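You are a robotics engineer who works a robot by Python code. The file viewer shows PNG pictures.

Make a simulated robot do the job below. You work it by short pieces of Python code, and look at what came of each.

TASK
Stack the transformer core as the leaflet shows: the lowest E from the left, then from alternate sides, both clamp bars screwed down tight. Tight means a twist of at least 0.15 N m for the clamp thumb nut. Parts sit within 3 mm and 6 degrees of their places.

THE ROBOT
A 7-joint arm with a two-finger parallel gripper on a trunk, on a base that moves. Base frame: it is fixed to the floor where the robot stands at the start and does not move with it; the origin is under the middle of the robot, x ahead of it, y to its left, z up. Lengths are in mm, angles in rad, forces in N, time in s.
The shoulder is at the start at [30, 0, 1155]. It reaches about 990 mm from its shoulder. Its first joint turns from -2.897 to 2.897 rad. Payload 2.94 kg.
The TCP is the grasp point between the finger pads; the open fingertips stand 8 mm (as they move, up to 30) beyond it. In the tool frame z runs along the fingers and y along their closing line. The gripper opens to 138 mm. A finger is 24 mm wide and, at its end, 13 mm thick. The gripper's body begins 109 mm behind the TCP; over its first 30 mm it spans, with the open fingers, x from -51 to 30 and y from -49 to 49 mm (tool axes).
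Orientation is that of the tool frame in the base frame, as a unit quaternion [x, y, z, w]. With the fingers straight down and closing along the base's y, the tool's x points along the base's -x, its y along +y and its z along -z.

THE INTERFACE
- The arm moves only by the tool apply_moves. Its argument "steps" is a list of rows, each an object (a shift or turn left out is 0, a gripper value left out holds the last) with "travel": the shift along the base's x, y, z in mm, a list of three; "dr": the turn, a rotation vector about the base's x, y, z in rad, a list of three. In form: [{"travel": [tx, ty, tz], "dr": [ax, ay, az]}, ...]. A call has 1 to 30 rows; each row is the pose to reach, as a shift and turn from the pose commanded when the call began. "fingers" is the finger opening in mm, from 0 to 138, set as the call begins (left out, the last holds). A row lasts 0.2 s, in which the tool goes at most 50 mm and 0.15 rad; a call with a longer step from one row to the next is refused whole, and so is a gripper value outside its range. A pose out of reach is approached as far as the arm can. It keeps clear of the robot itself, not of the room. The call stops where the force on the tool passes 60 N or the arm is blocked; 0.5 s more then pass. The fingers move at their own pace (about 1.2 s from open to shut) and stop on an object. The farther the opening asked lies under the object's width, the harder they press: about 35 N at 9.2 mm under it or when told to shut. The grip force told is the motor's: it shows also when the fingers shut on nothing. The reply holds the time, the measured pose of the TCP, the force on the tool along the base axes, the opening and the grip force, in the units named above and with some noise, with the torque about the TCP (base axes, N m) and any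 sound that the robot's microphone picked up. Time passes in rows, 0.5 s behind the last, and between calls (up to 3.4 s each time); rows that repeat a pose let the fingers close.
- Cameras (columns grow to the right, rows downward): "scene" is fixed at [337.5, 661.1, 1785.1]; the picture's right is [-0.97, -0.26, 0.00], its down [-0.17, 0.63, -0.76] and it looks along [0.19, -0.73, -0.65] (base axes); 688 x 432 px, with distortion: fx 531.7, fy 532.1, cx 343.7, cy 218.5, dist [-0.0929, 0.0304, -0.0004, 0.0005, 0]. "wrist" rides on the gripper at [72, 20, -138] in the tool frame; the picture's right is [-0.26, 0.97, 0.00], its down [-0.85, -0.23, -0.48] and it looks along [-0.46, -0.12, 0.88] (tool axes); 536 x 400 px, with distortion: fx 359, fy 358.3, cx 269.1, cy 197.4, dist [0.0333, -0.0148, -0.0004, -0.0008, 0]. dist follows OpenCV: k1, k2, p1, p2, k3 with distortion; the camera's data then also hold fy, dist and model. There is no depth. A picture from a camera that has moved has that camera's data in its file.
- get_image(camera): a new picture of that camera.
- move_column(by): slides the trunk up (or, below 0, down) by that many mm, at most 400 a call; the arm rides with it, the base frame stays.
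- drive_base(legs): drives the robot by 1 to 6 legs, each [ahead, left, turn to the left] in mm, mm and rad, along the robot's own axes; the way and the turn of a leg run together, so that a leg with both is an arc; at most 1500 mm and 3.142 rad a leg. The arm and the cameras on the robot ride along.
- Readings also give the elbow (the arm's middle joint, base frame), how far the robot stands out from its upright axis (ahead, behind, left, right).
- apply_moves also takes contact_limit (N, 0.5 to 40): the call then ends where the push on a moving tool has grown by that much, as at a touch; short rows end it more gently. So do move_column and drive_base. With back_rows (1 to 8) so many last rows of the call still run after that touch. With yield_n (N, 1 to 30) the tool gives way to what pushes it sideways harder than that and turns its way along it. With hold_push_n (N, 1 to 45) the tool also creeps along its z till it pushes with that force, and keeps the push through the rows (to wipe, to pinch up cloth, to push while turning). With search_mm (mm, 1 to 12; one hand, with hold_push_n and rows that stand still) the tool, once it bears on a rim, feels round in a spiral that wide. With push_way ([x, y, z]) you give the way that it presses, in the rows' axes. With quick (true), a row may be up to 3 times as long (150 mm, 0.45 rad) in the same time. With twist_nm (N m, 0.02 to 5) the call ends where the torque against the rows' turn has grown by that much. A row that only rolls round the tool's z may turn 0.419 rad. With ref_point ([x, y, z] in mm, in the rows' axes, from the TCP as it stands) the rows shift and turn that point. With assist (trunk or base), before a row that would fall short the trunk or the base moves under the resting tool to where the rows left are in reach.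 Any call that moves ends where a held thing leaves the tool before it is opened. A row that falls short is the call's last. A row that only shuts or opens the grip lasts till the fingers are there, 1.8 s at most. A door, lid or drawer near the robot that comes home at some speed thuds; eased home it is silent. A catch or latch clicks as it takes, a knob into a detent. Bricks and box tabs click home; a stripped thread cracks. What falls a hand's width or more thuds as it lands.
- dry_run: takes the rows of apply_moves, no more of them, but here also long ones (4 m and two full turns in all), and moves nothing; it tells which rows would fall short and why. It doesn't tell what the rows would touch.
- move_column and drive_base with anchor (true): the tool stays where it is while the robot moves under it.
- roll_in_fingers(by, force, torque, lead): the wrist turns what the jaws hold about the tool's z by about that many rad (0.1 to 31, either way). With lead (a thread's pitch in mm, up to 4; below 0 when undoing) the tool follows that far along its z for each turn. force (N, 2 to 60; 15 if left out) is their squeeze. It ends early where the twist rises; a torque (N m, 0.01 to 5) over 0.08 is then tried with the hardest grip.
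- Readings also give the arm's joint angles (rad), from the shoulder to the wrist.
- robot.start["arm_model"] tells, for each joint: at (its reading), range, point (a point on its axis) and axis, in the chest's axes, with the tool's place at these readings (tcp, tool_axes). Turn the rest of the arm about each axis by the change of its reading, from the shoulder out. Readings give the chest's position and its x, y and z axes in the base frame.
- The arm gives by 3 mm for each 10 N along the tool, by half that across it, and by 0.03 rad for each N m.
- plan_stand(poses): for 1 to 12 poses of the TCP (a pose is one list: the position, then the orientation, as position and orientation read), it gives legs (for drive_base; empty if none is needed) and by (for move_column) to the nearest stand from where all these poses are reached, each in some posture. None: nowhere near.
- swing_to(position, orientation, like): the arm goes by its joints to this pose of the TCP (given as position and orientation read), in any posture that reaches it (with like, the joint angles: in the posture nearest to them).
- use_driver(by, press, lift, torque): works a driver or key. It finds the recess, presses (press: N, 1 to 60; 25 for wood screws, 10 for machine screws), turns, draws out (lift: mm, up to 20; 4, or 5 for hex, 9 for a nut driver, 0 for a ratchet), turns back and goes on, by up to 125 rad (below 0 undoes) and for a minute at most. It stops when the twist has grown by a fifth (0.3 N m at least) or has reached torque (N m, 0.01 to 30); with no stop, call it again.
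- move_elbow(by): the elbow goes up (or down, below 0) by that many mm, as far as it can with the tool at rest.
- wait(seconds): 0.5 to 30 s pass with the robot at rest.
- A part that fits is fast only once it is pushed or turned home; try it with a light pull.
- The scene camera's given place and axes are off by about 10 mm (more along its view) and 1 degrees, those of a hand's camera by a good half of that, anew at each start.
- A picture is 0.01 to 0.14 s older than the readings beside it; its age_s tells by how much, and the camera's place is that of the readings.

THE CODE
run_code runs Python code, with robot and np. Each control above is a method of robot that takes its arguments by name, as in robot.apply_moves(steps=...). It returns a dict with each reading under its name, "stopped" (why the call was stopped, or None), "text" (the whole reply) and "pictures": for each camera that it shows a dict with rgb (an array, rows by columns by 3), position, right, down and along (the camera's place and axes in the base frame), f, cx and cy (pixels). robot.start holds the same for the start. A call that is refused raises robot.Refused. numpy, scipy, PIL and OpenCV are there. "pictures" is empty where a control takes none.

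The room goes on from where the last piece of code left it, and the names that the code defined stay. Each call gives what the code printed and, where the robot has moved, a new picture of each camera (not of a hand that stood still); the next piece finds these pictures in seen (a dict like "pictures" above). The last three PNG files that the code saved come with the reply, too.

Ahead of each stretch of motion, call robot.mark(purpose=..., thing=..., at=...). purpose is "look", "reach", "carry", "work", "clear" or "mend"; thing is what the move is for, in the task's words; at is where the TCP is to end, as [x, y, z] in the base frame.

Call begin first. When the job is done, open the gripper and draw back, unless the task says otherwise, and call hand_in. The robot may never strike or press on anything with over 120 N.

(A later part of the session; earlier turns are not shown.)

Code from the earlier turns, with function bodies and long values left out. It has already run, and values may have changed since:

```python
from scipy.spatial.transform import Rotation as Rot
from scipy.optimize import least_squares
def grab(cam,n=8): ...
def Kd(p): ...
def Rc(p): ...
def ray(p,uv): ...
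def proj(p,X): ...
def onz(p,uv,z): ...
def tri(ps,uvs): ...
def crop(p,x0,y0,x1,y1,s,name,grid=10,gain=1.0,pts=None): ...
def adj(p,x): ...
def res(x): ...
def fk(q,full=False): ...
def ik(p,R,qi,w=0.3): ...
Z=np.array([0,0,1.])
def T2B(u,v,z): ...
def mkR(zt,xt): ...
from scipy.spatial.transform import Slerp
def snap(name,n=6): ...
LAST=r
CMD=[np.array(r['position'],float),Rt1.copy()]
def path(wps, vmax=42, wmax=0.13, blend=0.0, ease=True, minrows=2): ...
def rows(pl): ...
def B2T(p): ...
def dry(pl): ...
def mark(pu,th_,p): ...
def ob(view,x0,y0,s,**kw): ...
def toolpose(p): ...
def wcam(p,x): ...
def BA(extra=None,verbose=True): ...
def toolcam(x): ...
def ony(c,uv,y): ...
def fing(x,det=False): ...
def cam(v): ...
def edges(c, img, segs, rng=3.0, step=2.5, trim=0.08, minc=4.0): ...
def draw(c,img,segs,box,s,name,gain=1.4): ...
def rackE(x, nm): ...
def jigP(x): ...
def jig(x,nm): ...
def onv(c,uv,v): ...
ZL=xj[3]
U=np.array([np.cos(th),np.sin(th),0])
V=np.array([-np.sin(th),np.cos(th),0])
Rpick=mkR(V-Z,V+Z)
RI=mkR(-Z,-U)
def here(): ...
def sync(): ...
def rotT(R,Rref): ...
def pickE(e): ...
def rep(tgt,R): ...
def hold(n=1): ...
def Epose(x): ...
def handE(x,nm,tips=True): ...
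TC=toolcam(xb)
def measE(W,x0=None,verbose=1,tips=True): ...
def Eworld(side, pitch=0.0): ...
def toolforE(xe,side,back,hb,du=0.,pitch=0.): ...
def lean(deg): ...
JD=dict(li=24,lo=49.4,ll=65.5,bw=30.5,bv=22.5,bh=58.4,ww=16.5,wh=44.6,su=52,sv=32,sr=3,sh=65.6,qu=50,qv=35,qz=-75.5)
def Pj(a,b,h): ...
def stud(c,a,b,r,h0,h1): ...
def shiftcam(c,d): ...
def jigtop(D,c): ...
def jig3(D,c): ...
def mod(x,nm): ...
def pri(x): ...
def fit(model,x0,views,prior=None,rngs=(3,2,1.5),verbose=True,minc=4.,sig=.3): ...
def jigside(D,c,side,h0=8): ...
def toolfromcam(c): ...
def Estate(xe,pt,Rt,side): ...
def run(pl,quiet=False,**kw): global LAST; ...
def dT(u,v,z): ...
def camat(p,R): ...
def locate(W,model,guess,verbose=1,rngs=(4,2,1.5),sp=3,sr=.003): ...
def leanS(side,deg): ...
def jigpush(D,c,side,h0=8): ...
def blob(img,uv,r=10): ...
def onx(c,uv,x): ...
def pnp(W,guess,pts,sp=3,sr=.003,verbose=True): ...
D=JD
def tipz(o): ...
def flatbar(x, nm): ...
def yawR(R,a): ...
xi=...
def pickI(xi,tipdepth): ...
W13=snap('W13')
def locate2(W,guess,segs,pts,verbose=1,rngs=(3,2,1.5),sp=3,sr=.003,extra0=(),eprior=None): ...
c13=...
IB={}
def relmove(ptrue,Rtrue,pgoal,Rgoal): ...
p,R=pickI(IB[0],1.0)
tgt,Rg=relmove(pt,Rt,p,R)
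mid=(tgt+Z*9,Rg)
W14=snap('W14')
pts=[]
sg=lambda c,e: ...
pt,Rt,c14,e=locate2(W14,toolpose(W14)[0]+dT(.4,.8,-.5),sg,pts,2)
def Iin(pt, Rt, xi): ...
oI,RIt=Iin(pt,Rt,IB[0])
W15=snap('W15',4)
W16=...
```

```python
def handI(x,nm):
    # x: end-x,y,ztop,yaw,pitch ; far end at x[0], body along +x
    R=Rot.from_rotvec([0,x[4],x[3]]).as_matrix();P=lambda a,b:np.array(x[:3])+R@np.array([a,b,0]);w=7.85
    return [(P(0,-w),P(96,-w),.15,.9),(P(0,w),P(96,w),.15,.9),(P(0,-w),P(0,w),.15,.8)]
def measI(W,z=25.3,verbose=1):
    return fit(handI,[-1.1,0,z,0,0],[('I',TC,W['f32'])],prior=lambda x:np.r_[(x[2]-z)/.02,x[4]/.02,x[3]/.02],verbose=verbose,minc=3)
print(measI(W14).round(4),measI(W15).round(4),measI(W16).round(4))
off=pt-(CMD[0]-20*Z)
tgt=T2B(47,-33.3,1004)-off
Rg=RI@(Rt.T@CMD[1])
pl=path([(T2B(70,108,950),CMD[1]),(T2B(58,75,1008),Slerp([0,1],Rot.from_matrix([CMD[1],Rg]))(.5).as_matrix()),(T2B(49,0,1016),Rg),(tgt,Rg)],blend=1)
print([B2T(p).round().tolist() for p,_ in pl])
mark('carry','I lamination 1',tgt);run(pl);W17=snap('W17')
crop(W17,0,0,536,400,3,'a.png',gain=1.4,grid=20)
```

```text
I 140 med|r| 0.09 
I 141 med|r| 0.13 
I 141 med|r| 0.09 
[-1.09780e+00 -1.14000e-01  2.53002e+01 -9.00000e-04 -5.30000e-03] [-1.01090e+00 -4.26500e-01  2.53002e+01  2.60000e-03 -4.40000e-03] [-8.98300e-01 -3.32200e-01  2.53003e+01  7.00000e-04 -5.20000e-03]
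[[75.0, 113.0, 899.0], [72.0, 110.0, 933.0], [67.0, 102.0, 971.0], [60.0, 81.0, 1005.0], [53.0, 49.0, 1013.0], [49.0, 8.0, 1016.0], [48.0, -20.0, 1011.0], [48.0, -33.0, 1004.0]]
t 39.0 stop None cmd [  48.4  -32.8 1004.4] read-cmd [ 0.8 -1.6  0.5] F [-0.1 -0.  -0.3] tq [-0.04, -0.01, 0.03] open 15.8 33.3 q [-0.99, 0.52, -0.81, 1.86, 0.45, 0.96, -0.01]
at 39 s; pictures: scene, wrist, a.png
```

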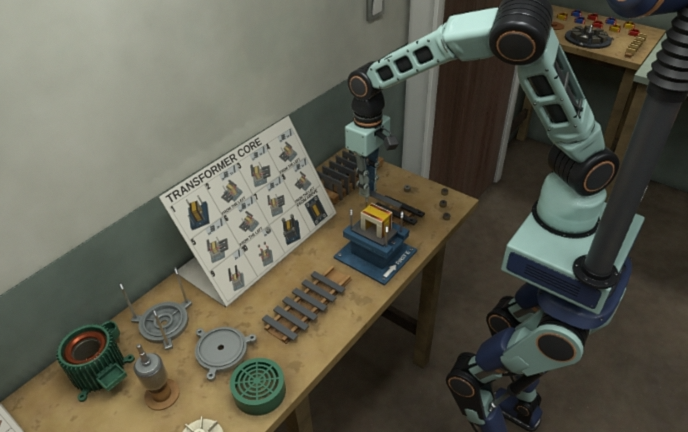

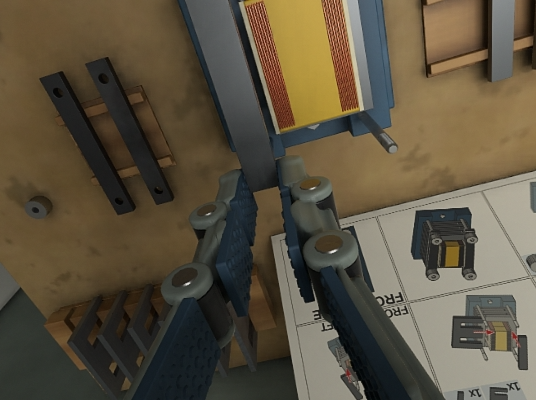

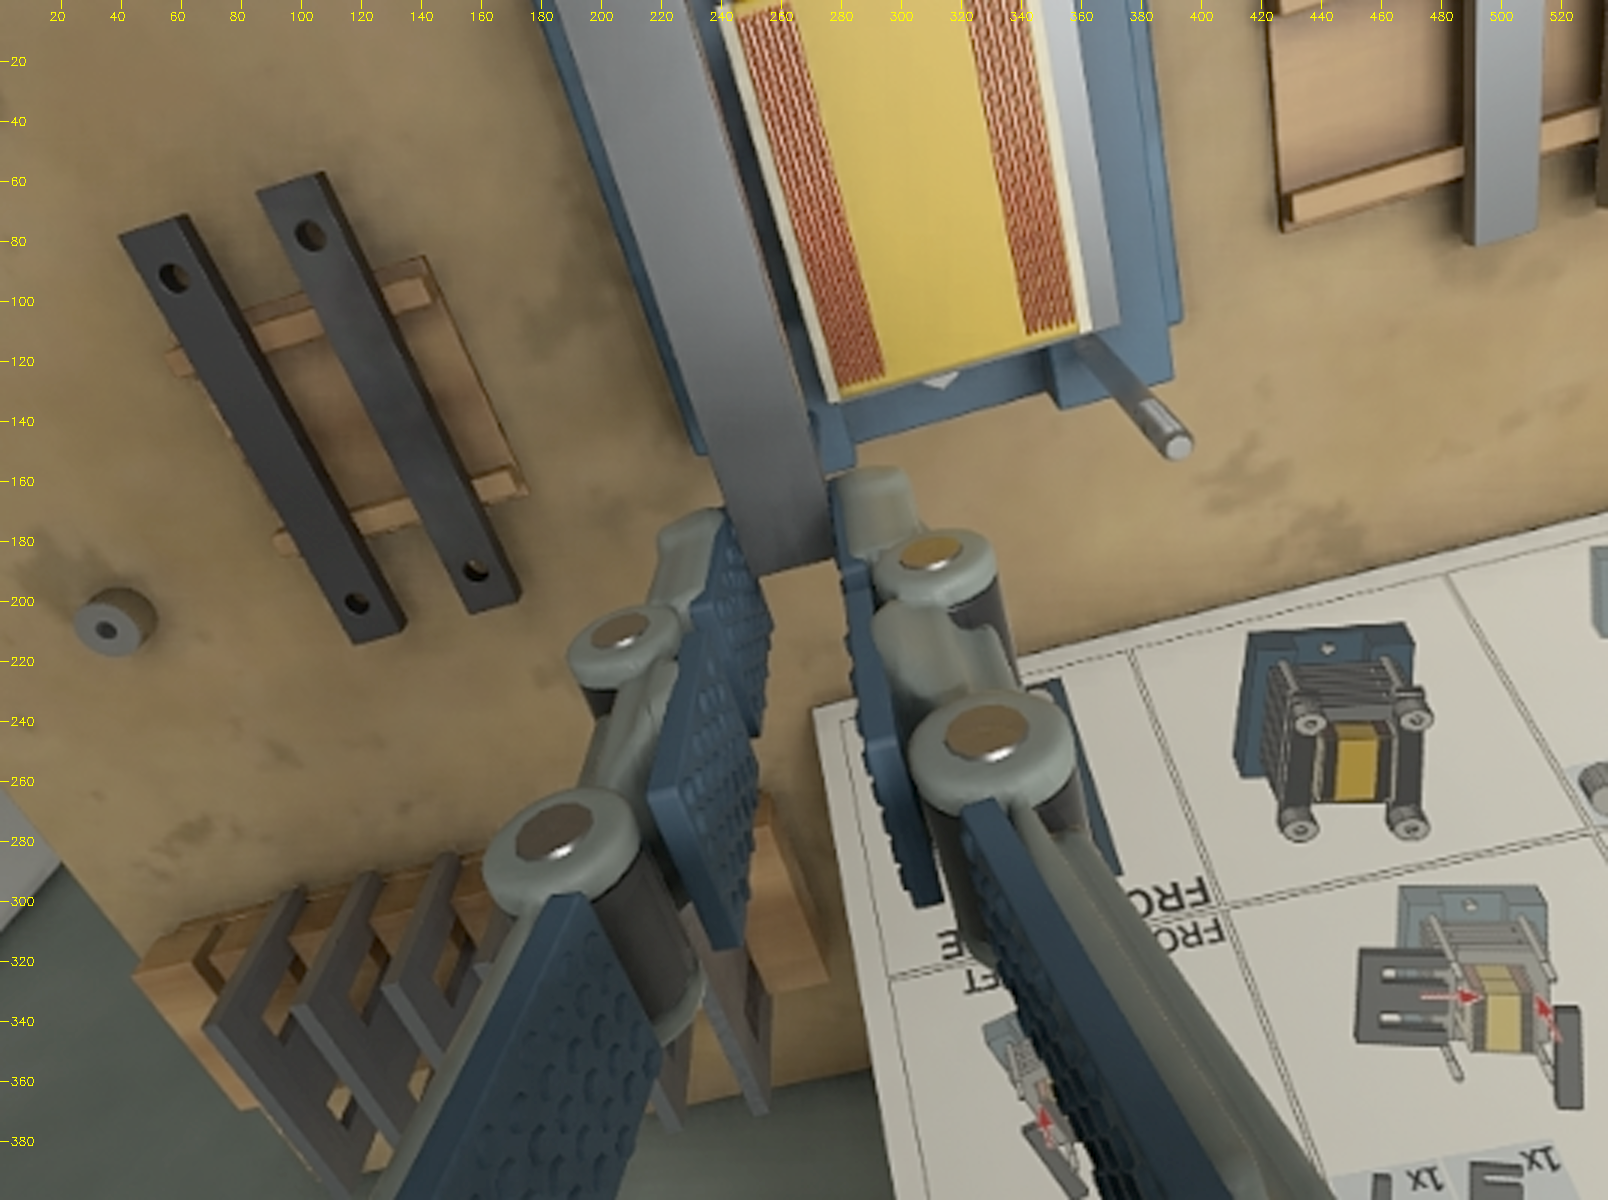

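```python
def jigtopfar(c,side,full=True):
    P=Pj;D=JD;li,lo,ll,bw,bv,bh=[D[k] for k in('li','lo','ll','bw','bv','bh')]
    sg=[(P(-bw,-bv,bh),P(bw,-bv,bh),.15,.95),(P(-bw,bv,bh),P(bw,bv,bh),.15,.95),(P(bw,-bv,bh),P(bw,bv,bh),.1,.9)]
    o=-side
    if full: sg+=[(P(ll,o*li,0),P(ll,o*lo,0),.55,.9),(P(0,o*lo,0),P(ll,o*lo,0))]
    return sg
def bright(img,uv,r=7):
    x0,y0=int(round(uv[0]))-r,int(round(uv[1]))-r;s=img[y0:y0+2*r+1,x0:x0+2*r+1].mean(2);lo,hi=np.percentile(s,35),np.percentile(s,90)
    w=np.clip((s-lo)/(hi-lo)*2.5-1,0,1);yy,xx=np.mgrid[:2*r+1,:2*r+1];return np.array([x0+(w*xx).sum()/w.sum(),y0+(w*yy).sum()/w.sum()])
crop(W17,260,95,410,165,10,'b.png',gain=1.2)
print(bright(W17['f32'],(392.3,148.8),6))
pts=[(Pj(52,32,D['sh']),(392.3,148.6)),(Pj(65.7,49.5,0),(390.7,126)),(Pj(65.7,24,0),(353.5,136.3)),(Pj(65.7,-24,0),(285.3,154.3))]
pt,Rt,c17,e=locate2(W17,toolpose(W17)[0]+dT(-.8,.8,-.5),lambda c,e:jigtopfar(c,-1),pts,2)
xI=measI(W17);print(xI.round(4))
def Istate(xI,pt,Rt):
    R=Rot.from_rotvec([0,xI[4],xI[3]]).as_matrix();f=lambda a:B2T(pt+Rt@(xI[:3]+R@np.array([a,0,5.7])))-[0,0,ZL]
    print('I bottom: far end',f(0).round(2),'near end',f(96).round(2));return f(0),f(96)
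Istate(xI,pt,Rt)
print('bar holes',B2T(onz(c17,[(57.7,92.7),(118.7,200.5),(103.3,78),(158.3,189.7)],836.3)).round(1).tolist(),'nut4',B2T(onz(c17,(35,209.7),827.9)).round(1))
draw(c17,W17['rgb'],jigtopfar(c17,-1)+stud(c17,52,-32,3,0,65.5)+stud(c17,52,32,3,0,65.5),(170,0,420,220),6,'a.png')
```

```text
[392.90943541 148.53297   ]
loc 146 med|r| 0.09 {0: 0.01, 1: -0.02, 2: 0.08, 3: -0.56, 4: -0.27}
pts [[-0.2, -0.3], [-0.1, -0.1], [-0.5, -0.1], [-0.1, 0.3]]
tool [  48.88  -33.36 1004.87] off [ 0.49 -0.55  0.44] rot [-0.0033  0.0034 -0.0045] vs reading [0.46 1.11 0.89] [-0.0042  0.0014 -0.001 ]
I 142 med|r| 0.23 
[-8.77400e-01 -5.46000e-01  2.52985e+01  1.94000e-02  8.20000e-02]
I bottom: far end [ 49.17 -33.98  72.96] near end [-46.44 -31.21  81.18]
bar holes [[-11.8, -190.8, 836.3], [91.9, -190.4, 836.3], [-12.3, -150.1, 836.3], [91.7, -150.1, 836.3]] nut4 [[  82.  -277.2  827.9]]
at 39 s; pictures: b.png, a.png
```

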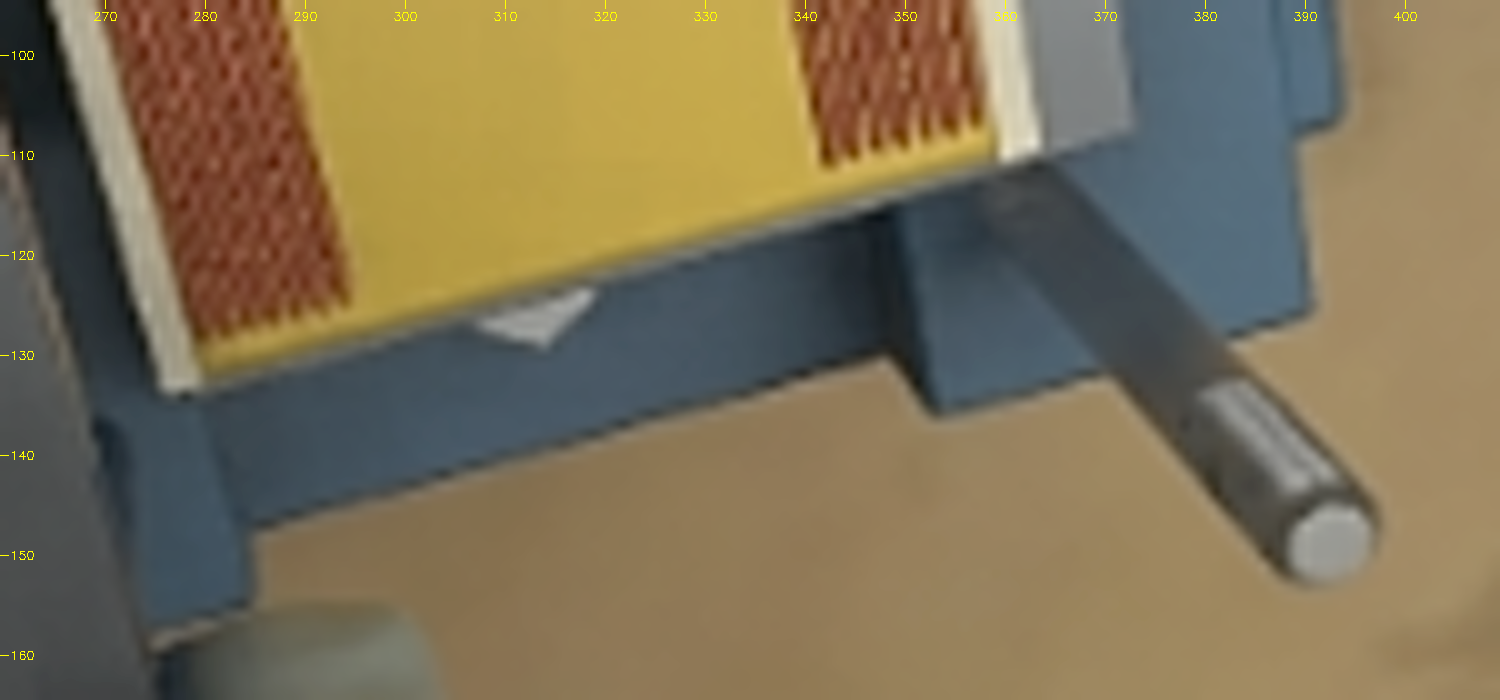

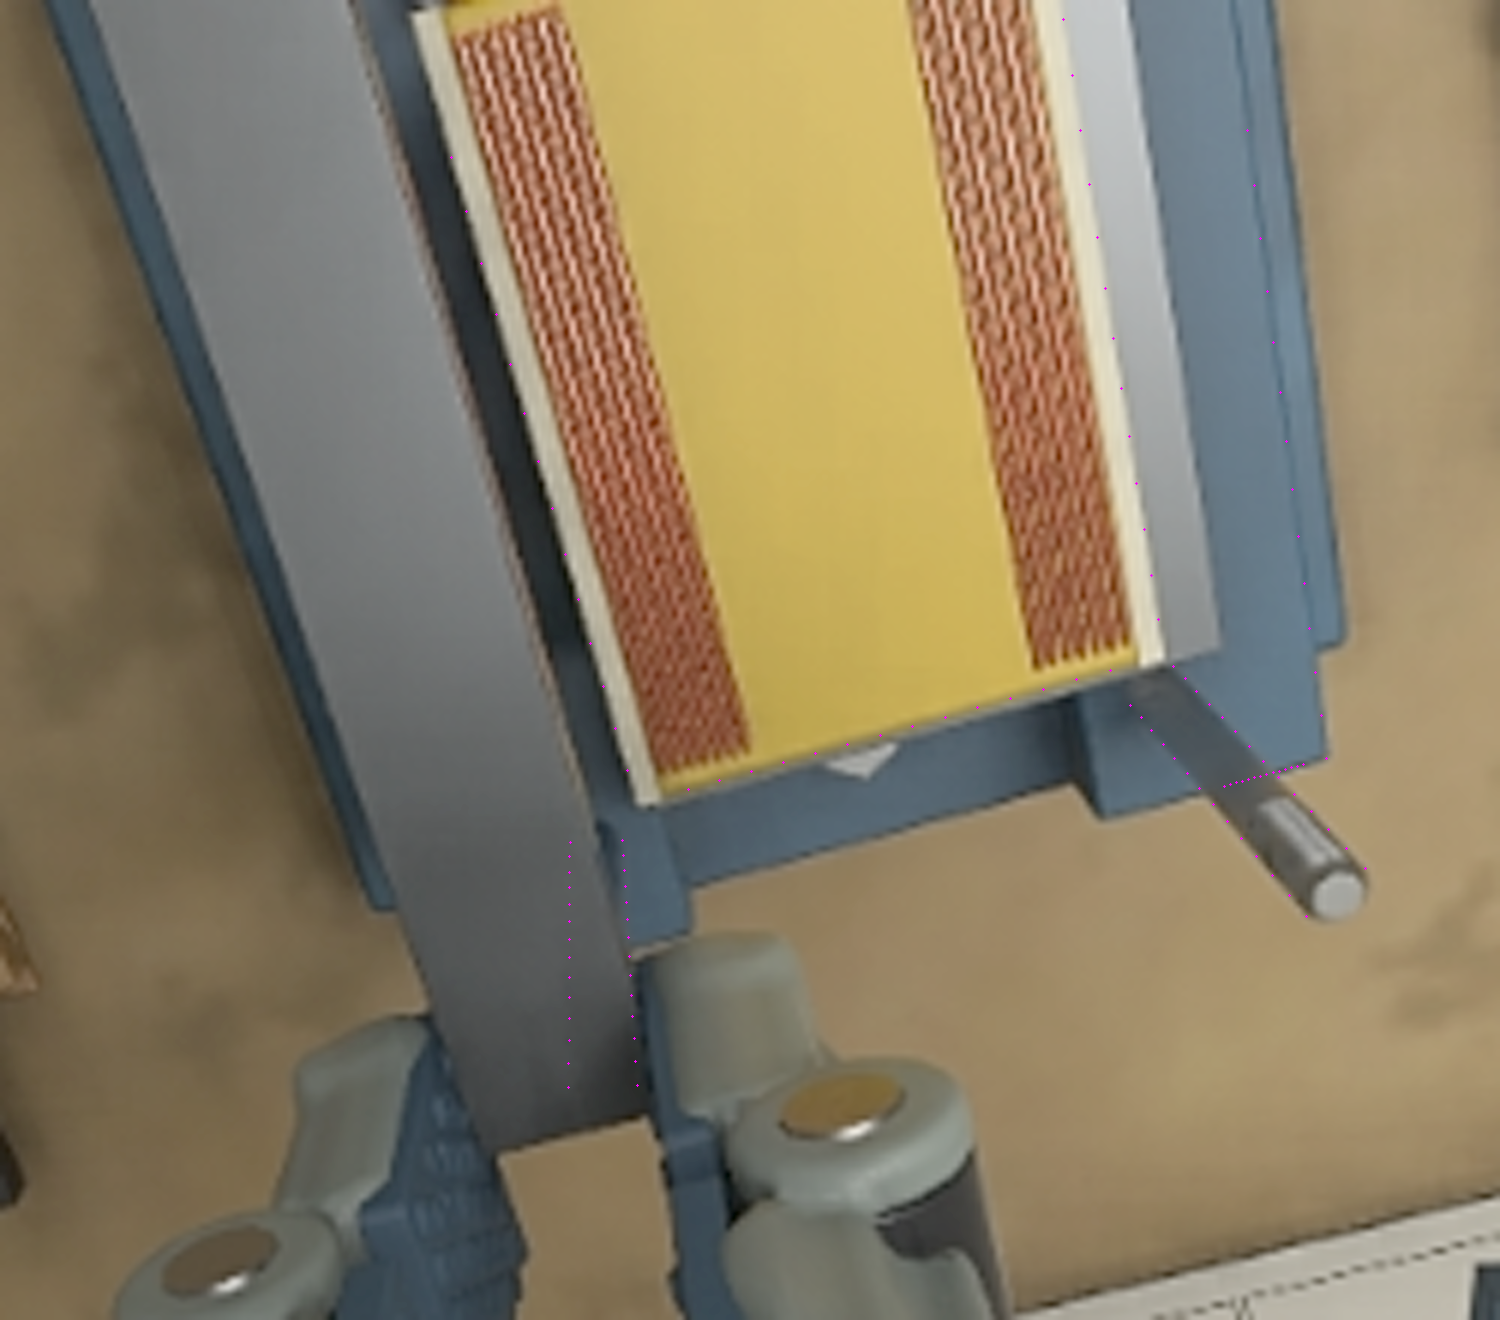

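```python
xI=np.array([-.9,-.33,25.3,.0007,-.005]);a,b=Istate(xI,pt,Rt)
du=-(a[0]+b[0])/2;dv=-33.6-(a[1]+b[1])/2;dz=939.5-pt[2];print(du,dv,dz)
p0=CMD[0].copy();R0=CMD[1].copy()
pl=[(p0+dT(du,dv,z),R0) for z in [-2,-5,-8,-11]+list(np.linspace(-15,dz+3,11))+[dz]]
mark('carry','I lamination 1',pl[-1][0]);run(pl,contact_limit=3);W18=snap('W18')
crop(W18,0,0,536,400,3,'a.png',gain=1.4,grid=20)
```

```text
I bottom: far end [ 49.69 -33.77  72.94] near end [-46.31 -32.81  72.83]
-1.6898262292497819 -0.3072443137654588 -65.37139959650267
t 42.5 stop None cmd [ 46.7 -33.1 939.1] read-cmd [-0.5 -1.8  0.6] F [-0.5 -0.4 -0.3] tq [-0.03, -0.02, 0.01] open 15.8 32.9 q [-0.93, 0.62, -0.73, 1.92, 0.56, 0.81, -0.1]
at 43 s; pictures: scene, wrist, a.png
```

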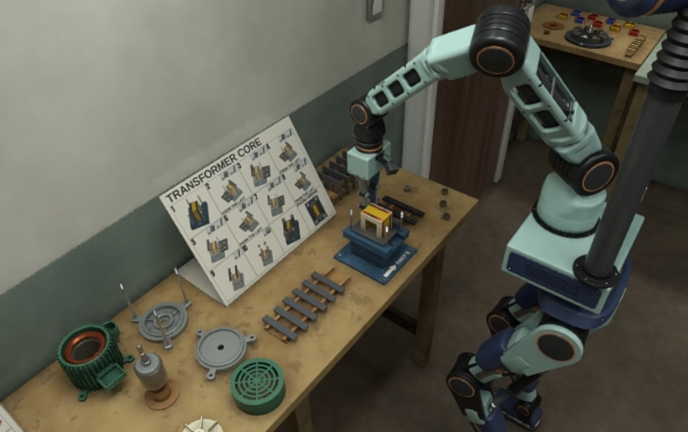

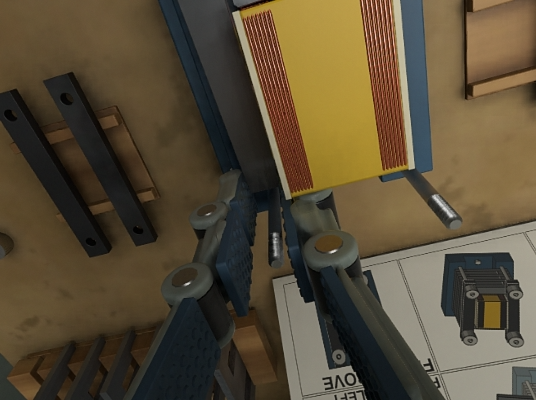

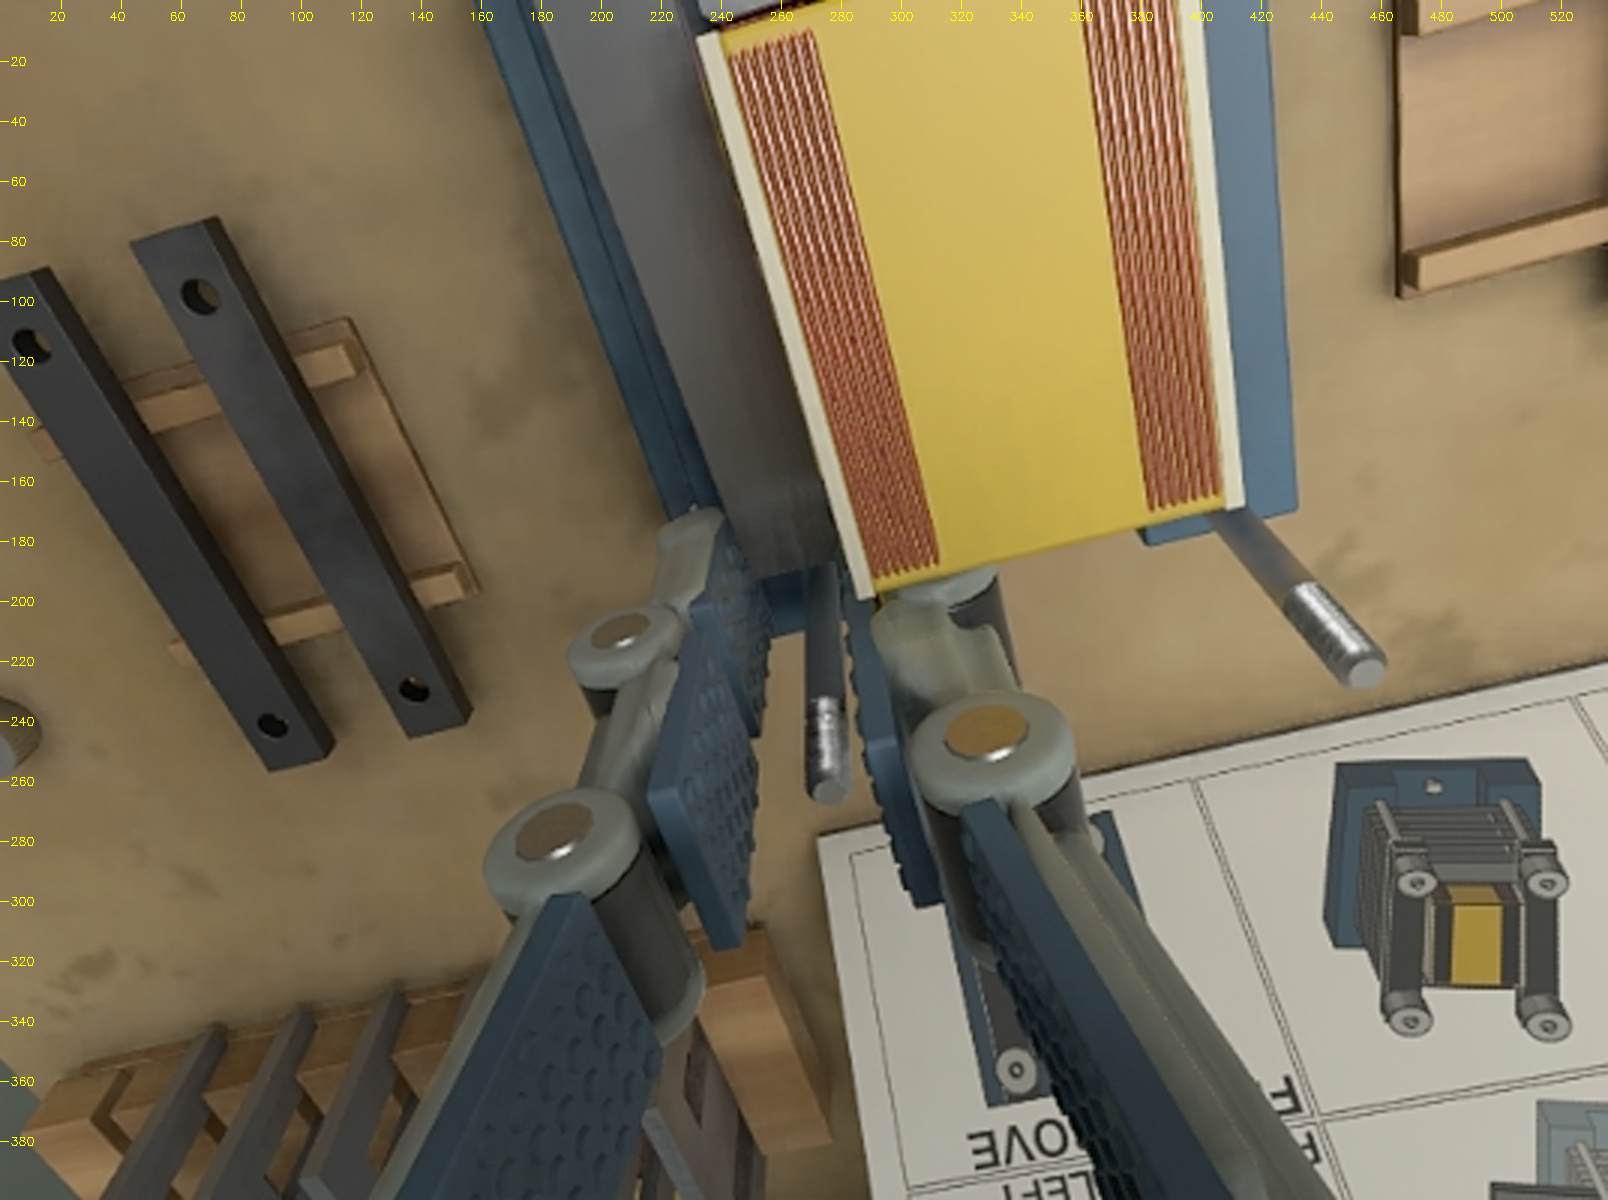

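```python
pts=[(Pj(52,32,D['sh']),(455.3,224)),(Pj(52,-32,D['sh']),(276,264.2)),(Pj(65.7,49.5,0),(432.3,169.8)),(Pj(65.7,24,0),(382.5,181.7)),(Pj(-D['bw'],-D['bv'],D['bh']),(231.5,11.7)),(Pj(D['bw'],-D['bv'],D['bh']),(285.7,199.7)),(Pj(D['bw'],D['bv'],D['bh']),(414.5,168.3))]
pt,Rt,c18,e=locate2(W18,toolpose(W18)[0]+dT(.4,1.1,.5),lambda c,e:jigtopfar(c,-1),pts,2)
Istate(xI,pt,Rt)
print('E tip near leg',B2T(onz(c18,[(237.5,3),(240,7)],ZL+5.6)).round(1))
crop(W18,200,0,300,60,12,'a.png',gain=1.7);crop(W18,220,140,320,280,9,'b.png',gain=1.8)
```

```text
loc 217 med|r| 0.26 {0: 0.11, 1: -0.69, 2: 0.41, 3: -0.02, 4: 0.14}
pts [[-0.1, 0.1], [-0.1, -0.7], [0.0, 0.2], [0.1, 0.3], [-0.0, 0.9], [-0.5, -1.1], [0.4, -1.3]]
tool [ 46.1  -34.19 938.78] off [-0.6  -1.06 -0.29] rot [-0.0069  0.002   0.0067] vs reading [ 0.09  1.2  -0.6 ] [-0.0051  0.0019  0.0011]
I bottom: far end [ 46.95 -34.7    6.85] near end [-49.05 -34.81   6.6 ]
E tip near leg [[-33.1 -23.9 906.5]
 [-31.5 -23.4 906.5]]
at 43 s; pictures: a.png, b.png
```

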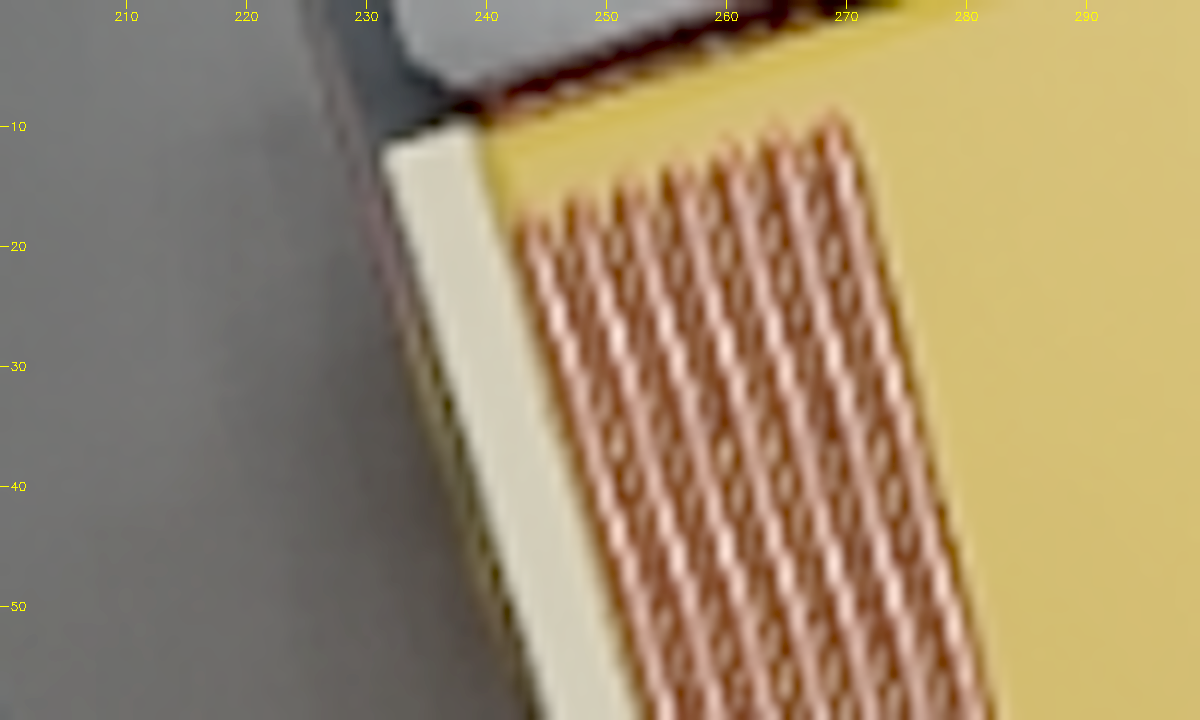

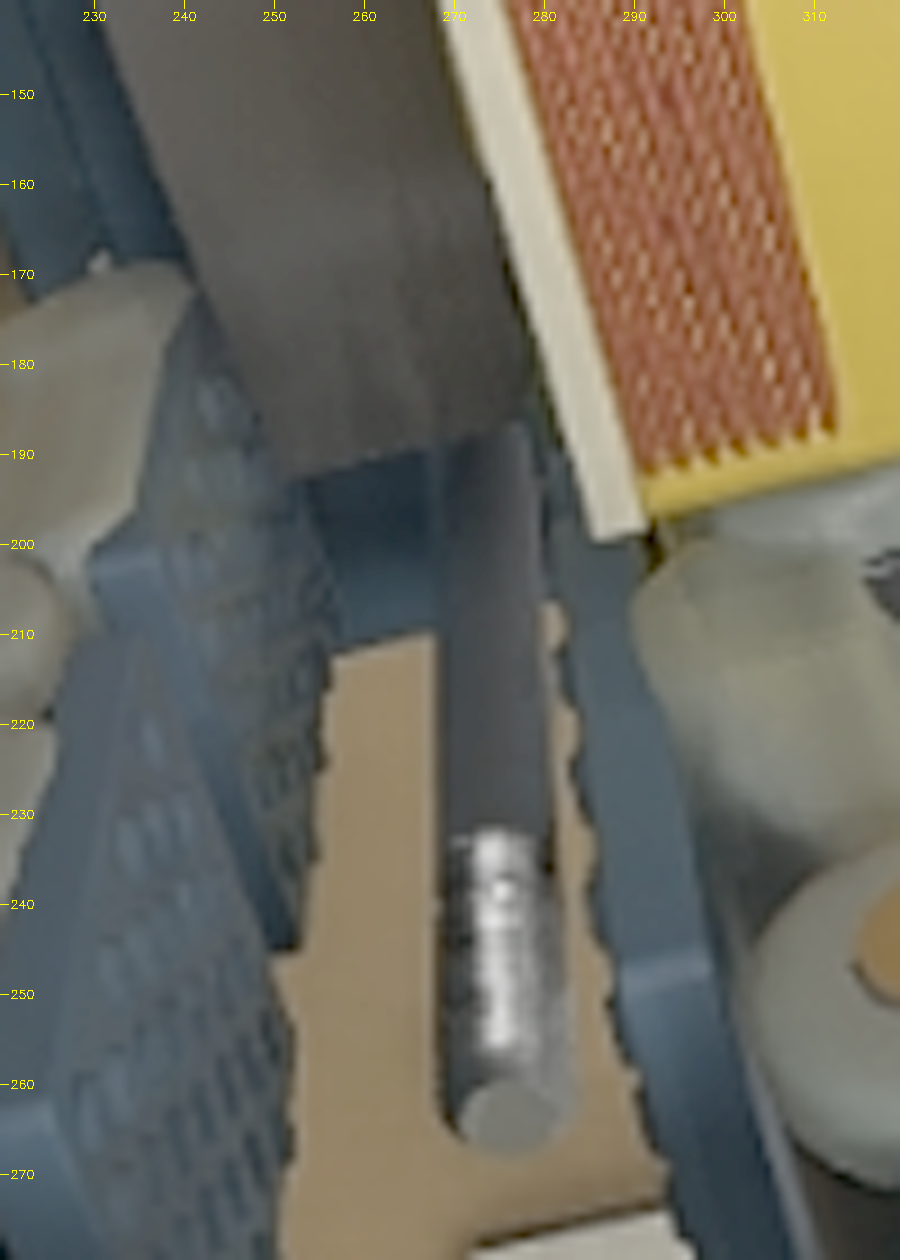

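```python
p0=CMD[0].copy();R0=CMD[1].copy()
run([(p0+dT(.7,1.1,-.6),R0),(p0+dT(.7,1.1,-1.3),R0)],contact_limit=2.5)
mark('clear','I lamination 1',CMD[0]+70*Z)
run(hold(1),fingers=24);W19=snap('W19')
crop(W19,140,0,340,280,5,'a.png',gain=1.8)
```

```text
t 43.7 stop stopped in row 2: the force on the tool changed by as much as was asked; the commanded pose now lies on the row's line, as far along as the tool got cmd [ 47.3 -31.6 938.2] read-cmd [-1.  -2.8  0.4] F [ 1.  -0.   0.1] tq [-0.04, -0.05, -0.06] open 15.8 32.4 q [-0.93, 0.62, -0.73, 1.92, 0.56, 0.81, -0.1]
["stopped in row 2: the force on the tool changed by as much as was asked; the commanded pose now lies on the row's line, as far along as the tool got"]
t 44.2 stop None cmd [ 47.3 -31.6 938.2] read-cmd [-0.1 -3.   1.9] F [-0.6 -1.1  1.9] tq [0.0, -0.01, -0.03] open 24.2 0.0 q [-0.93, 0.62, -0.73, 1.92, 0.56, 0.81, -0.1]
['mean force: [-0.12, -0.68, 1.25]']
at 44 s; pictures: scene, wrist, a.png
```

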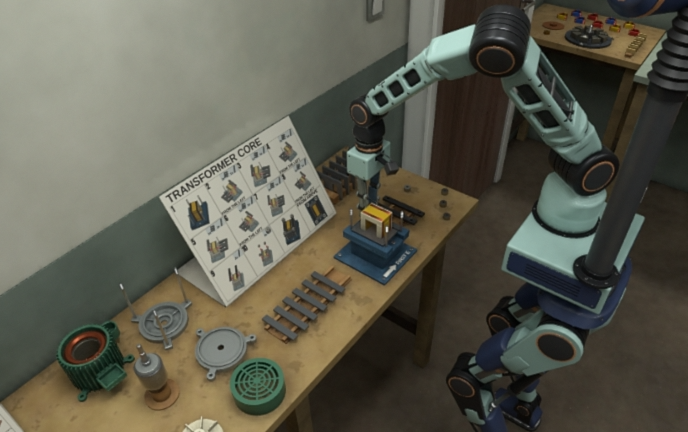

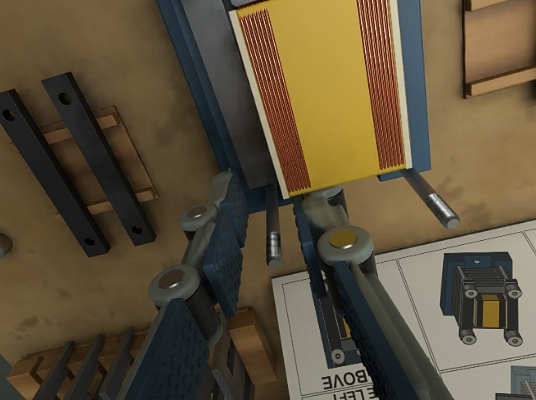

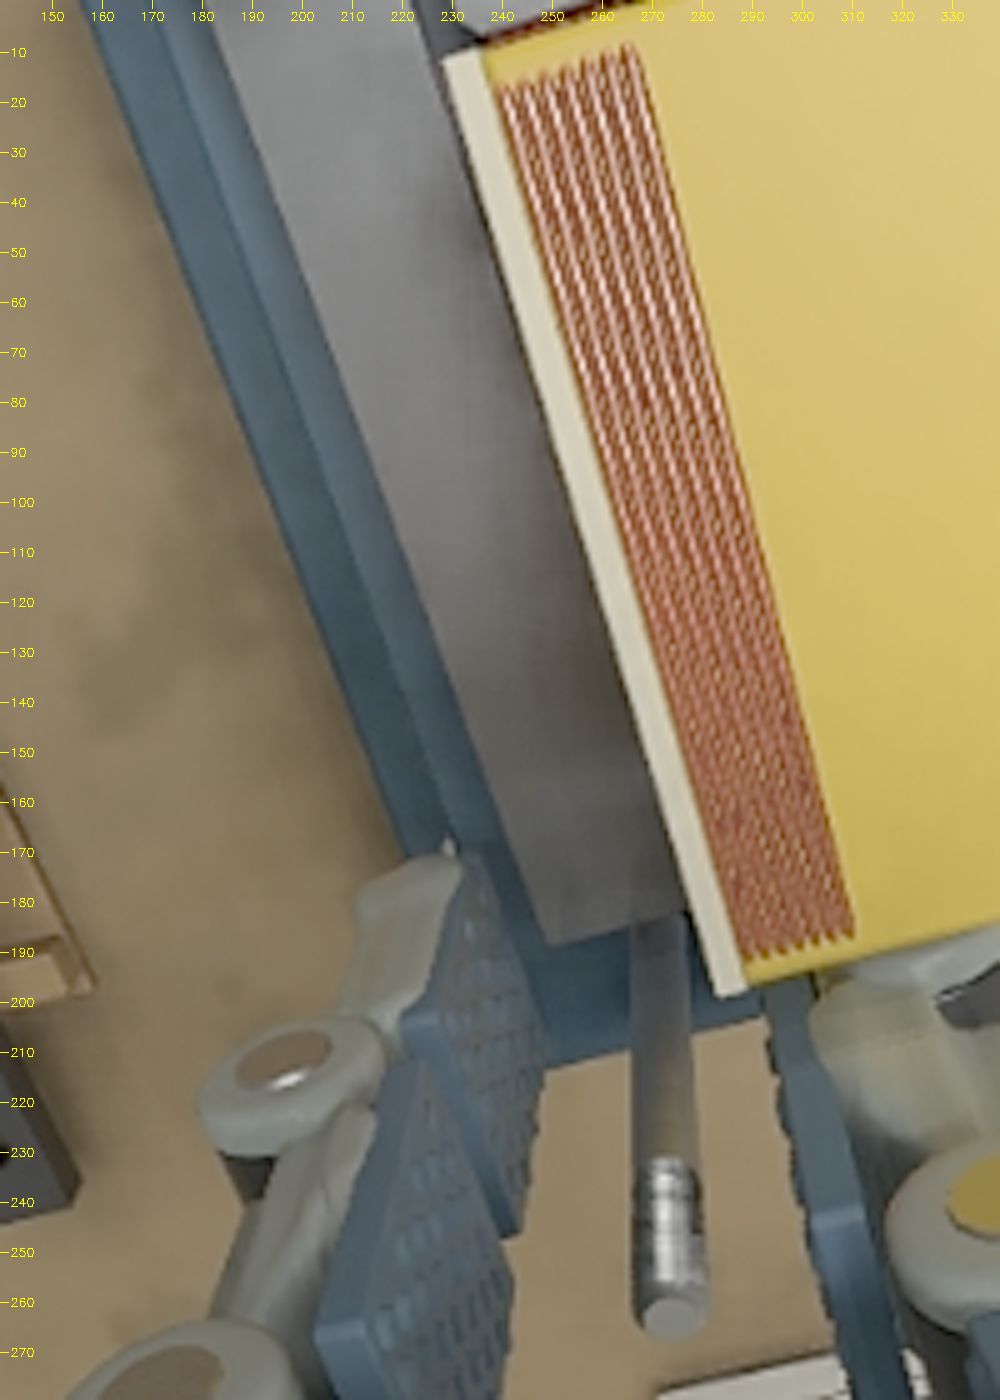

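```python
pts=[(Pj(52,32,D['sh']),(452.3,223.3)),(Pj(52,-32,D['sh']),(273.5,263.3)),(Pj(-30.7,-D['bv'],D['bh']),(227.7,11.3)),(Pj(30.7,-D['bv'],D['bh']),(282.7,199))]
pt,Rt,c19,e=locate2(W19,toolpose(W19)[0]+dT(0,1.2,-.6),lambda c,e:jigtopfar(c,-1),pts,1)
print('I outer top edge',B2T(onz(c19,[(182,2),(249.3,188.5)],ZL+5.6)).round(2).tolist())
OE=np.array([6.5,0,14.5])
def pickE(e): return T2B(*e)-Rpick@OE
EPOS=[(248.8,-309.63+32.14*k,885.7) for k in range(7)]
def mixR(A,B,t): return Slerp([0,1],Rot.from_matrix([A,B]))(t).as_matrix()
def goE(k,offE,name):
    p0=CMD[0].copy();R0=CMD[1].copy();t0=B2T(p0);tgt=pickE(EPOS[k])-offE;tt=B2T(tgt)
    mark('clear','I lamination',p0+dT(36,0,32))
    run([(p0+dT(0,0,5),R0),(p0+dT(14,0,15),R0),(p0+dT(36,0,32),R0)],quiet=True)
    wps=[(T2B(120,min(t0[1],0)-50,1005),mixR(R0,Rpick,.3)),(T2B(215,tt[1]-8,975),mixR(R0,Rpick,.9)),(tgt+dT(0,-5,30),Rpick),(tgt,Rpick)]
    pl=path(wps,blend=1);mark('reach',name,tgt);run(pl,fingers=112)
def seeE(k,name):
    W=snap(name);p,R=toolpose(W);c=camat(p,R);e=EPOS[k]
    best=None
    x=fit(rackE,[e[0],e[1],e[2],0,96,5.75,0],[(name,c,W['f32'])],prior=lambda x:np.array([(x[4]-96)/.02,(x[5]-5.75)/.1,x[6]/.01]),rngs=(7,3,1.5),verbose=1)
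    o=R.T@(T2B(*x[:3])-p);print('E in tool',o.round(2),'yaw',x[3].round(4),'E by reading',x[:3].round(2),'tool rot',rotT(R,Rpick))
    draw(c,W['rgb'],rackE(x,0),(100,80,480,330),3,'a.png');return o
goE(1,dT(0,0,-1),'E lamination 2');o=seeE(1,'E2a')
```

```text
loc 218 med|r| 0.1 
pts [[0.0, -0.2], [0.2, -0.7], [0.1, -0.1], [0.3, -0.3]]
tool [ 46.32 -33.44 939.26] off [-0.96 -1.87  1.08] rot [-0.0081  0.0026  0.0047] vs reading [-1.29 -0.06 -0.67] [-0.007   0.0034 -0.0006]
I outer top edge [[-39.07, -44.41, 906.53], [48.34, -43.02, 906.53]]
t 49.1 stop None cmd [ 248.8 -292.3  892.4] read-cmd [ 1.8 -2.1  1.9] F [-0.6 -0.5 -0.5] tq [0.05, -0.01, -0.02] open 111.7 0.2 q [0.27, 1.4, -0.57, 0.63, 1.23, 1.7, 0.88]
E2a 153 med|r| 0.06 
E in tool [ 5.61  0.03 17.34] yaw -0.0031 E by reading [ 249.44 -279.05  885.05] tool rot [-0.0033 -0.0005 -0.0014]
at 49 s; pictures: scene, wrist, a.png
```

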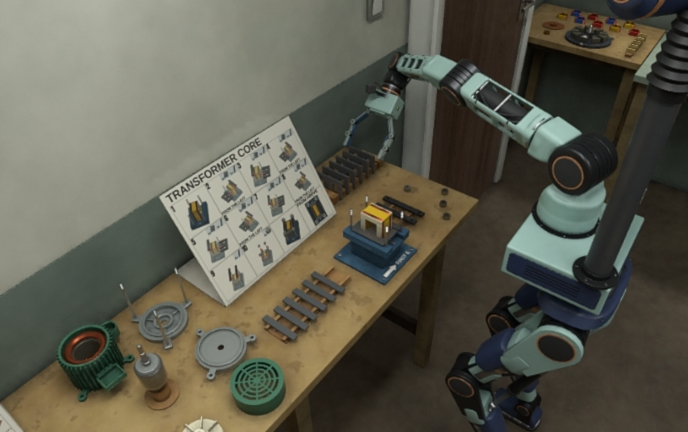

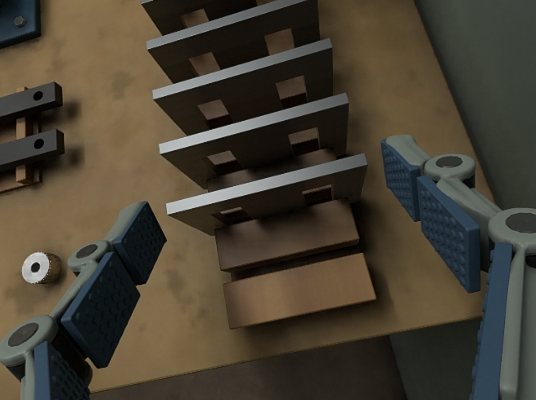

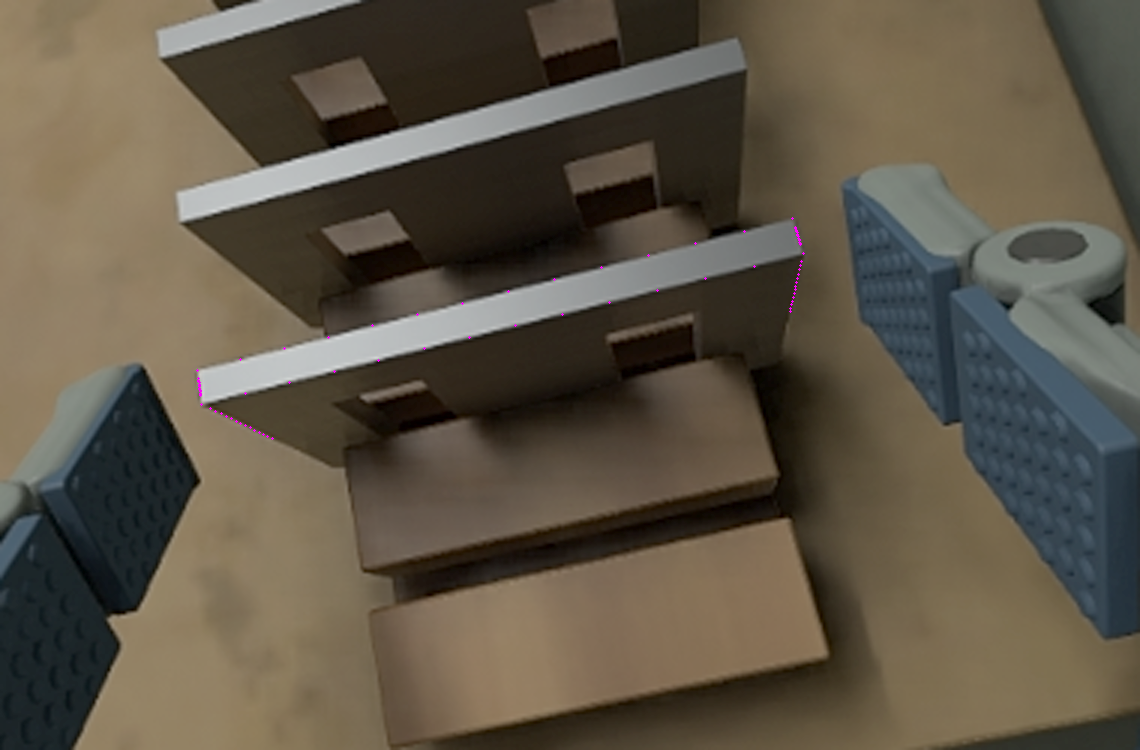

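```python
def gripE(o,name,tgt_after):
    d=Rpick@(o-OE)
    if np.linalg.norm(d)>1.3: run([(CMD[0]+d,CMD[1])],quiet=True)
    mark('carry',name,tgt_after)
    run(hold(1),fingers=86)
    assert 94<LAST['opening']<97
    run(path([(CMD[0]+32*Z,CMD[1])],vmax=13))
    return d
offE=dT(0,0,-1)-gripE(o,'E lamination 2',T2B(0,-110,930));print(offE@U,offE@V,offE@Z)
W=snap('E2b');xe=measE(W,np.r_[OE,0,0,0],verbose=2);print(xe.round(4))
draw(TC,W['rgb'],handE(xe,0),(140,130,400,260),5,'a.png',gain=1.7)
```

```text
t 50.4 stop None cmd [ 248.8 -291.   889.7] read-cmd [ 1.1 -1.1  2. ] F [ 1.  -0.5 -0.1] tq [0.0, -0.04, -0.01] open 95.8 34.3 q [0.27, 1.4, -0.57, 0.63, 1.23, 1.7, 0.88]
['mean force: [-0.15, -0.29, 0.17]']
t 51.6 stop None cmd [ 248.8 -291.   921.7] read-cmd [-0.3 -2.   1.2] F [ 0.8  0.3 -2.3] tq [-0.04, 0.02, 0.01] open 95.8 34.4 q [0.26, 1.34, -0.57, 0.68, 1.21, 1.72, 0.89]
-0.028643226922369047 -1.380209765955286 1.6374398665406074
E 240 med|r| 0.1 {0: 0.03, 1: -0.05, 2: -0.37, 3: -0.01, 4: -0.58, 5: 0.06, 6: -0.02, 7: 0.04, 8: 0.24, 9: -0.08, 10: 0.12, 11: 0.02, 12: 1.07, 13: 0.12, 14: 0.17}
[ 7.42490e+00 -2.66700e-01  1.30403e+01 -2.70000e-03  2.00000e-03
  4.60000e-03]
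at 52 s; pictures: scene, wrist, a.png
```

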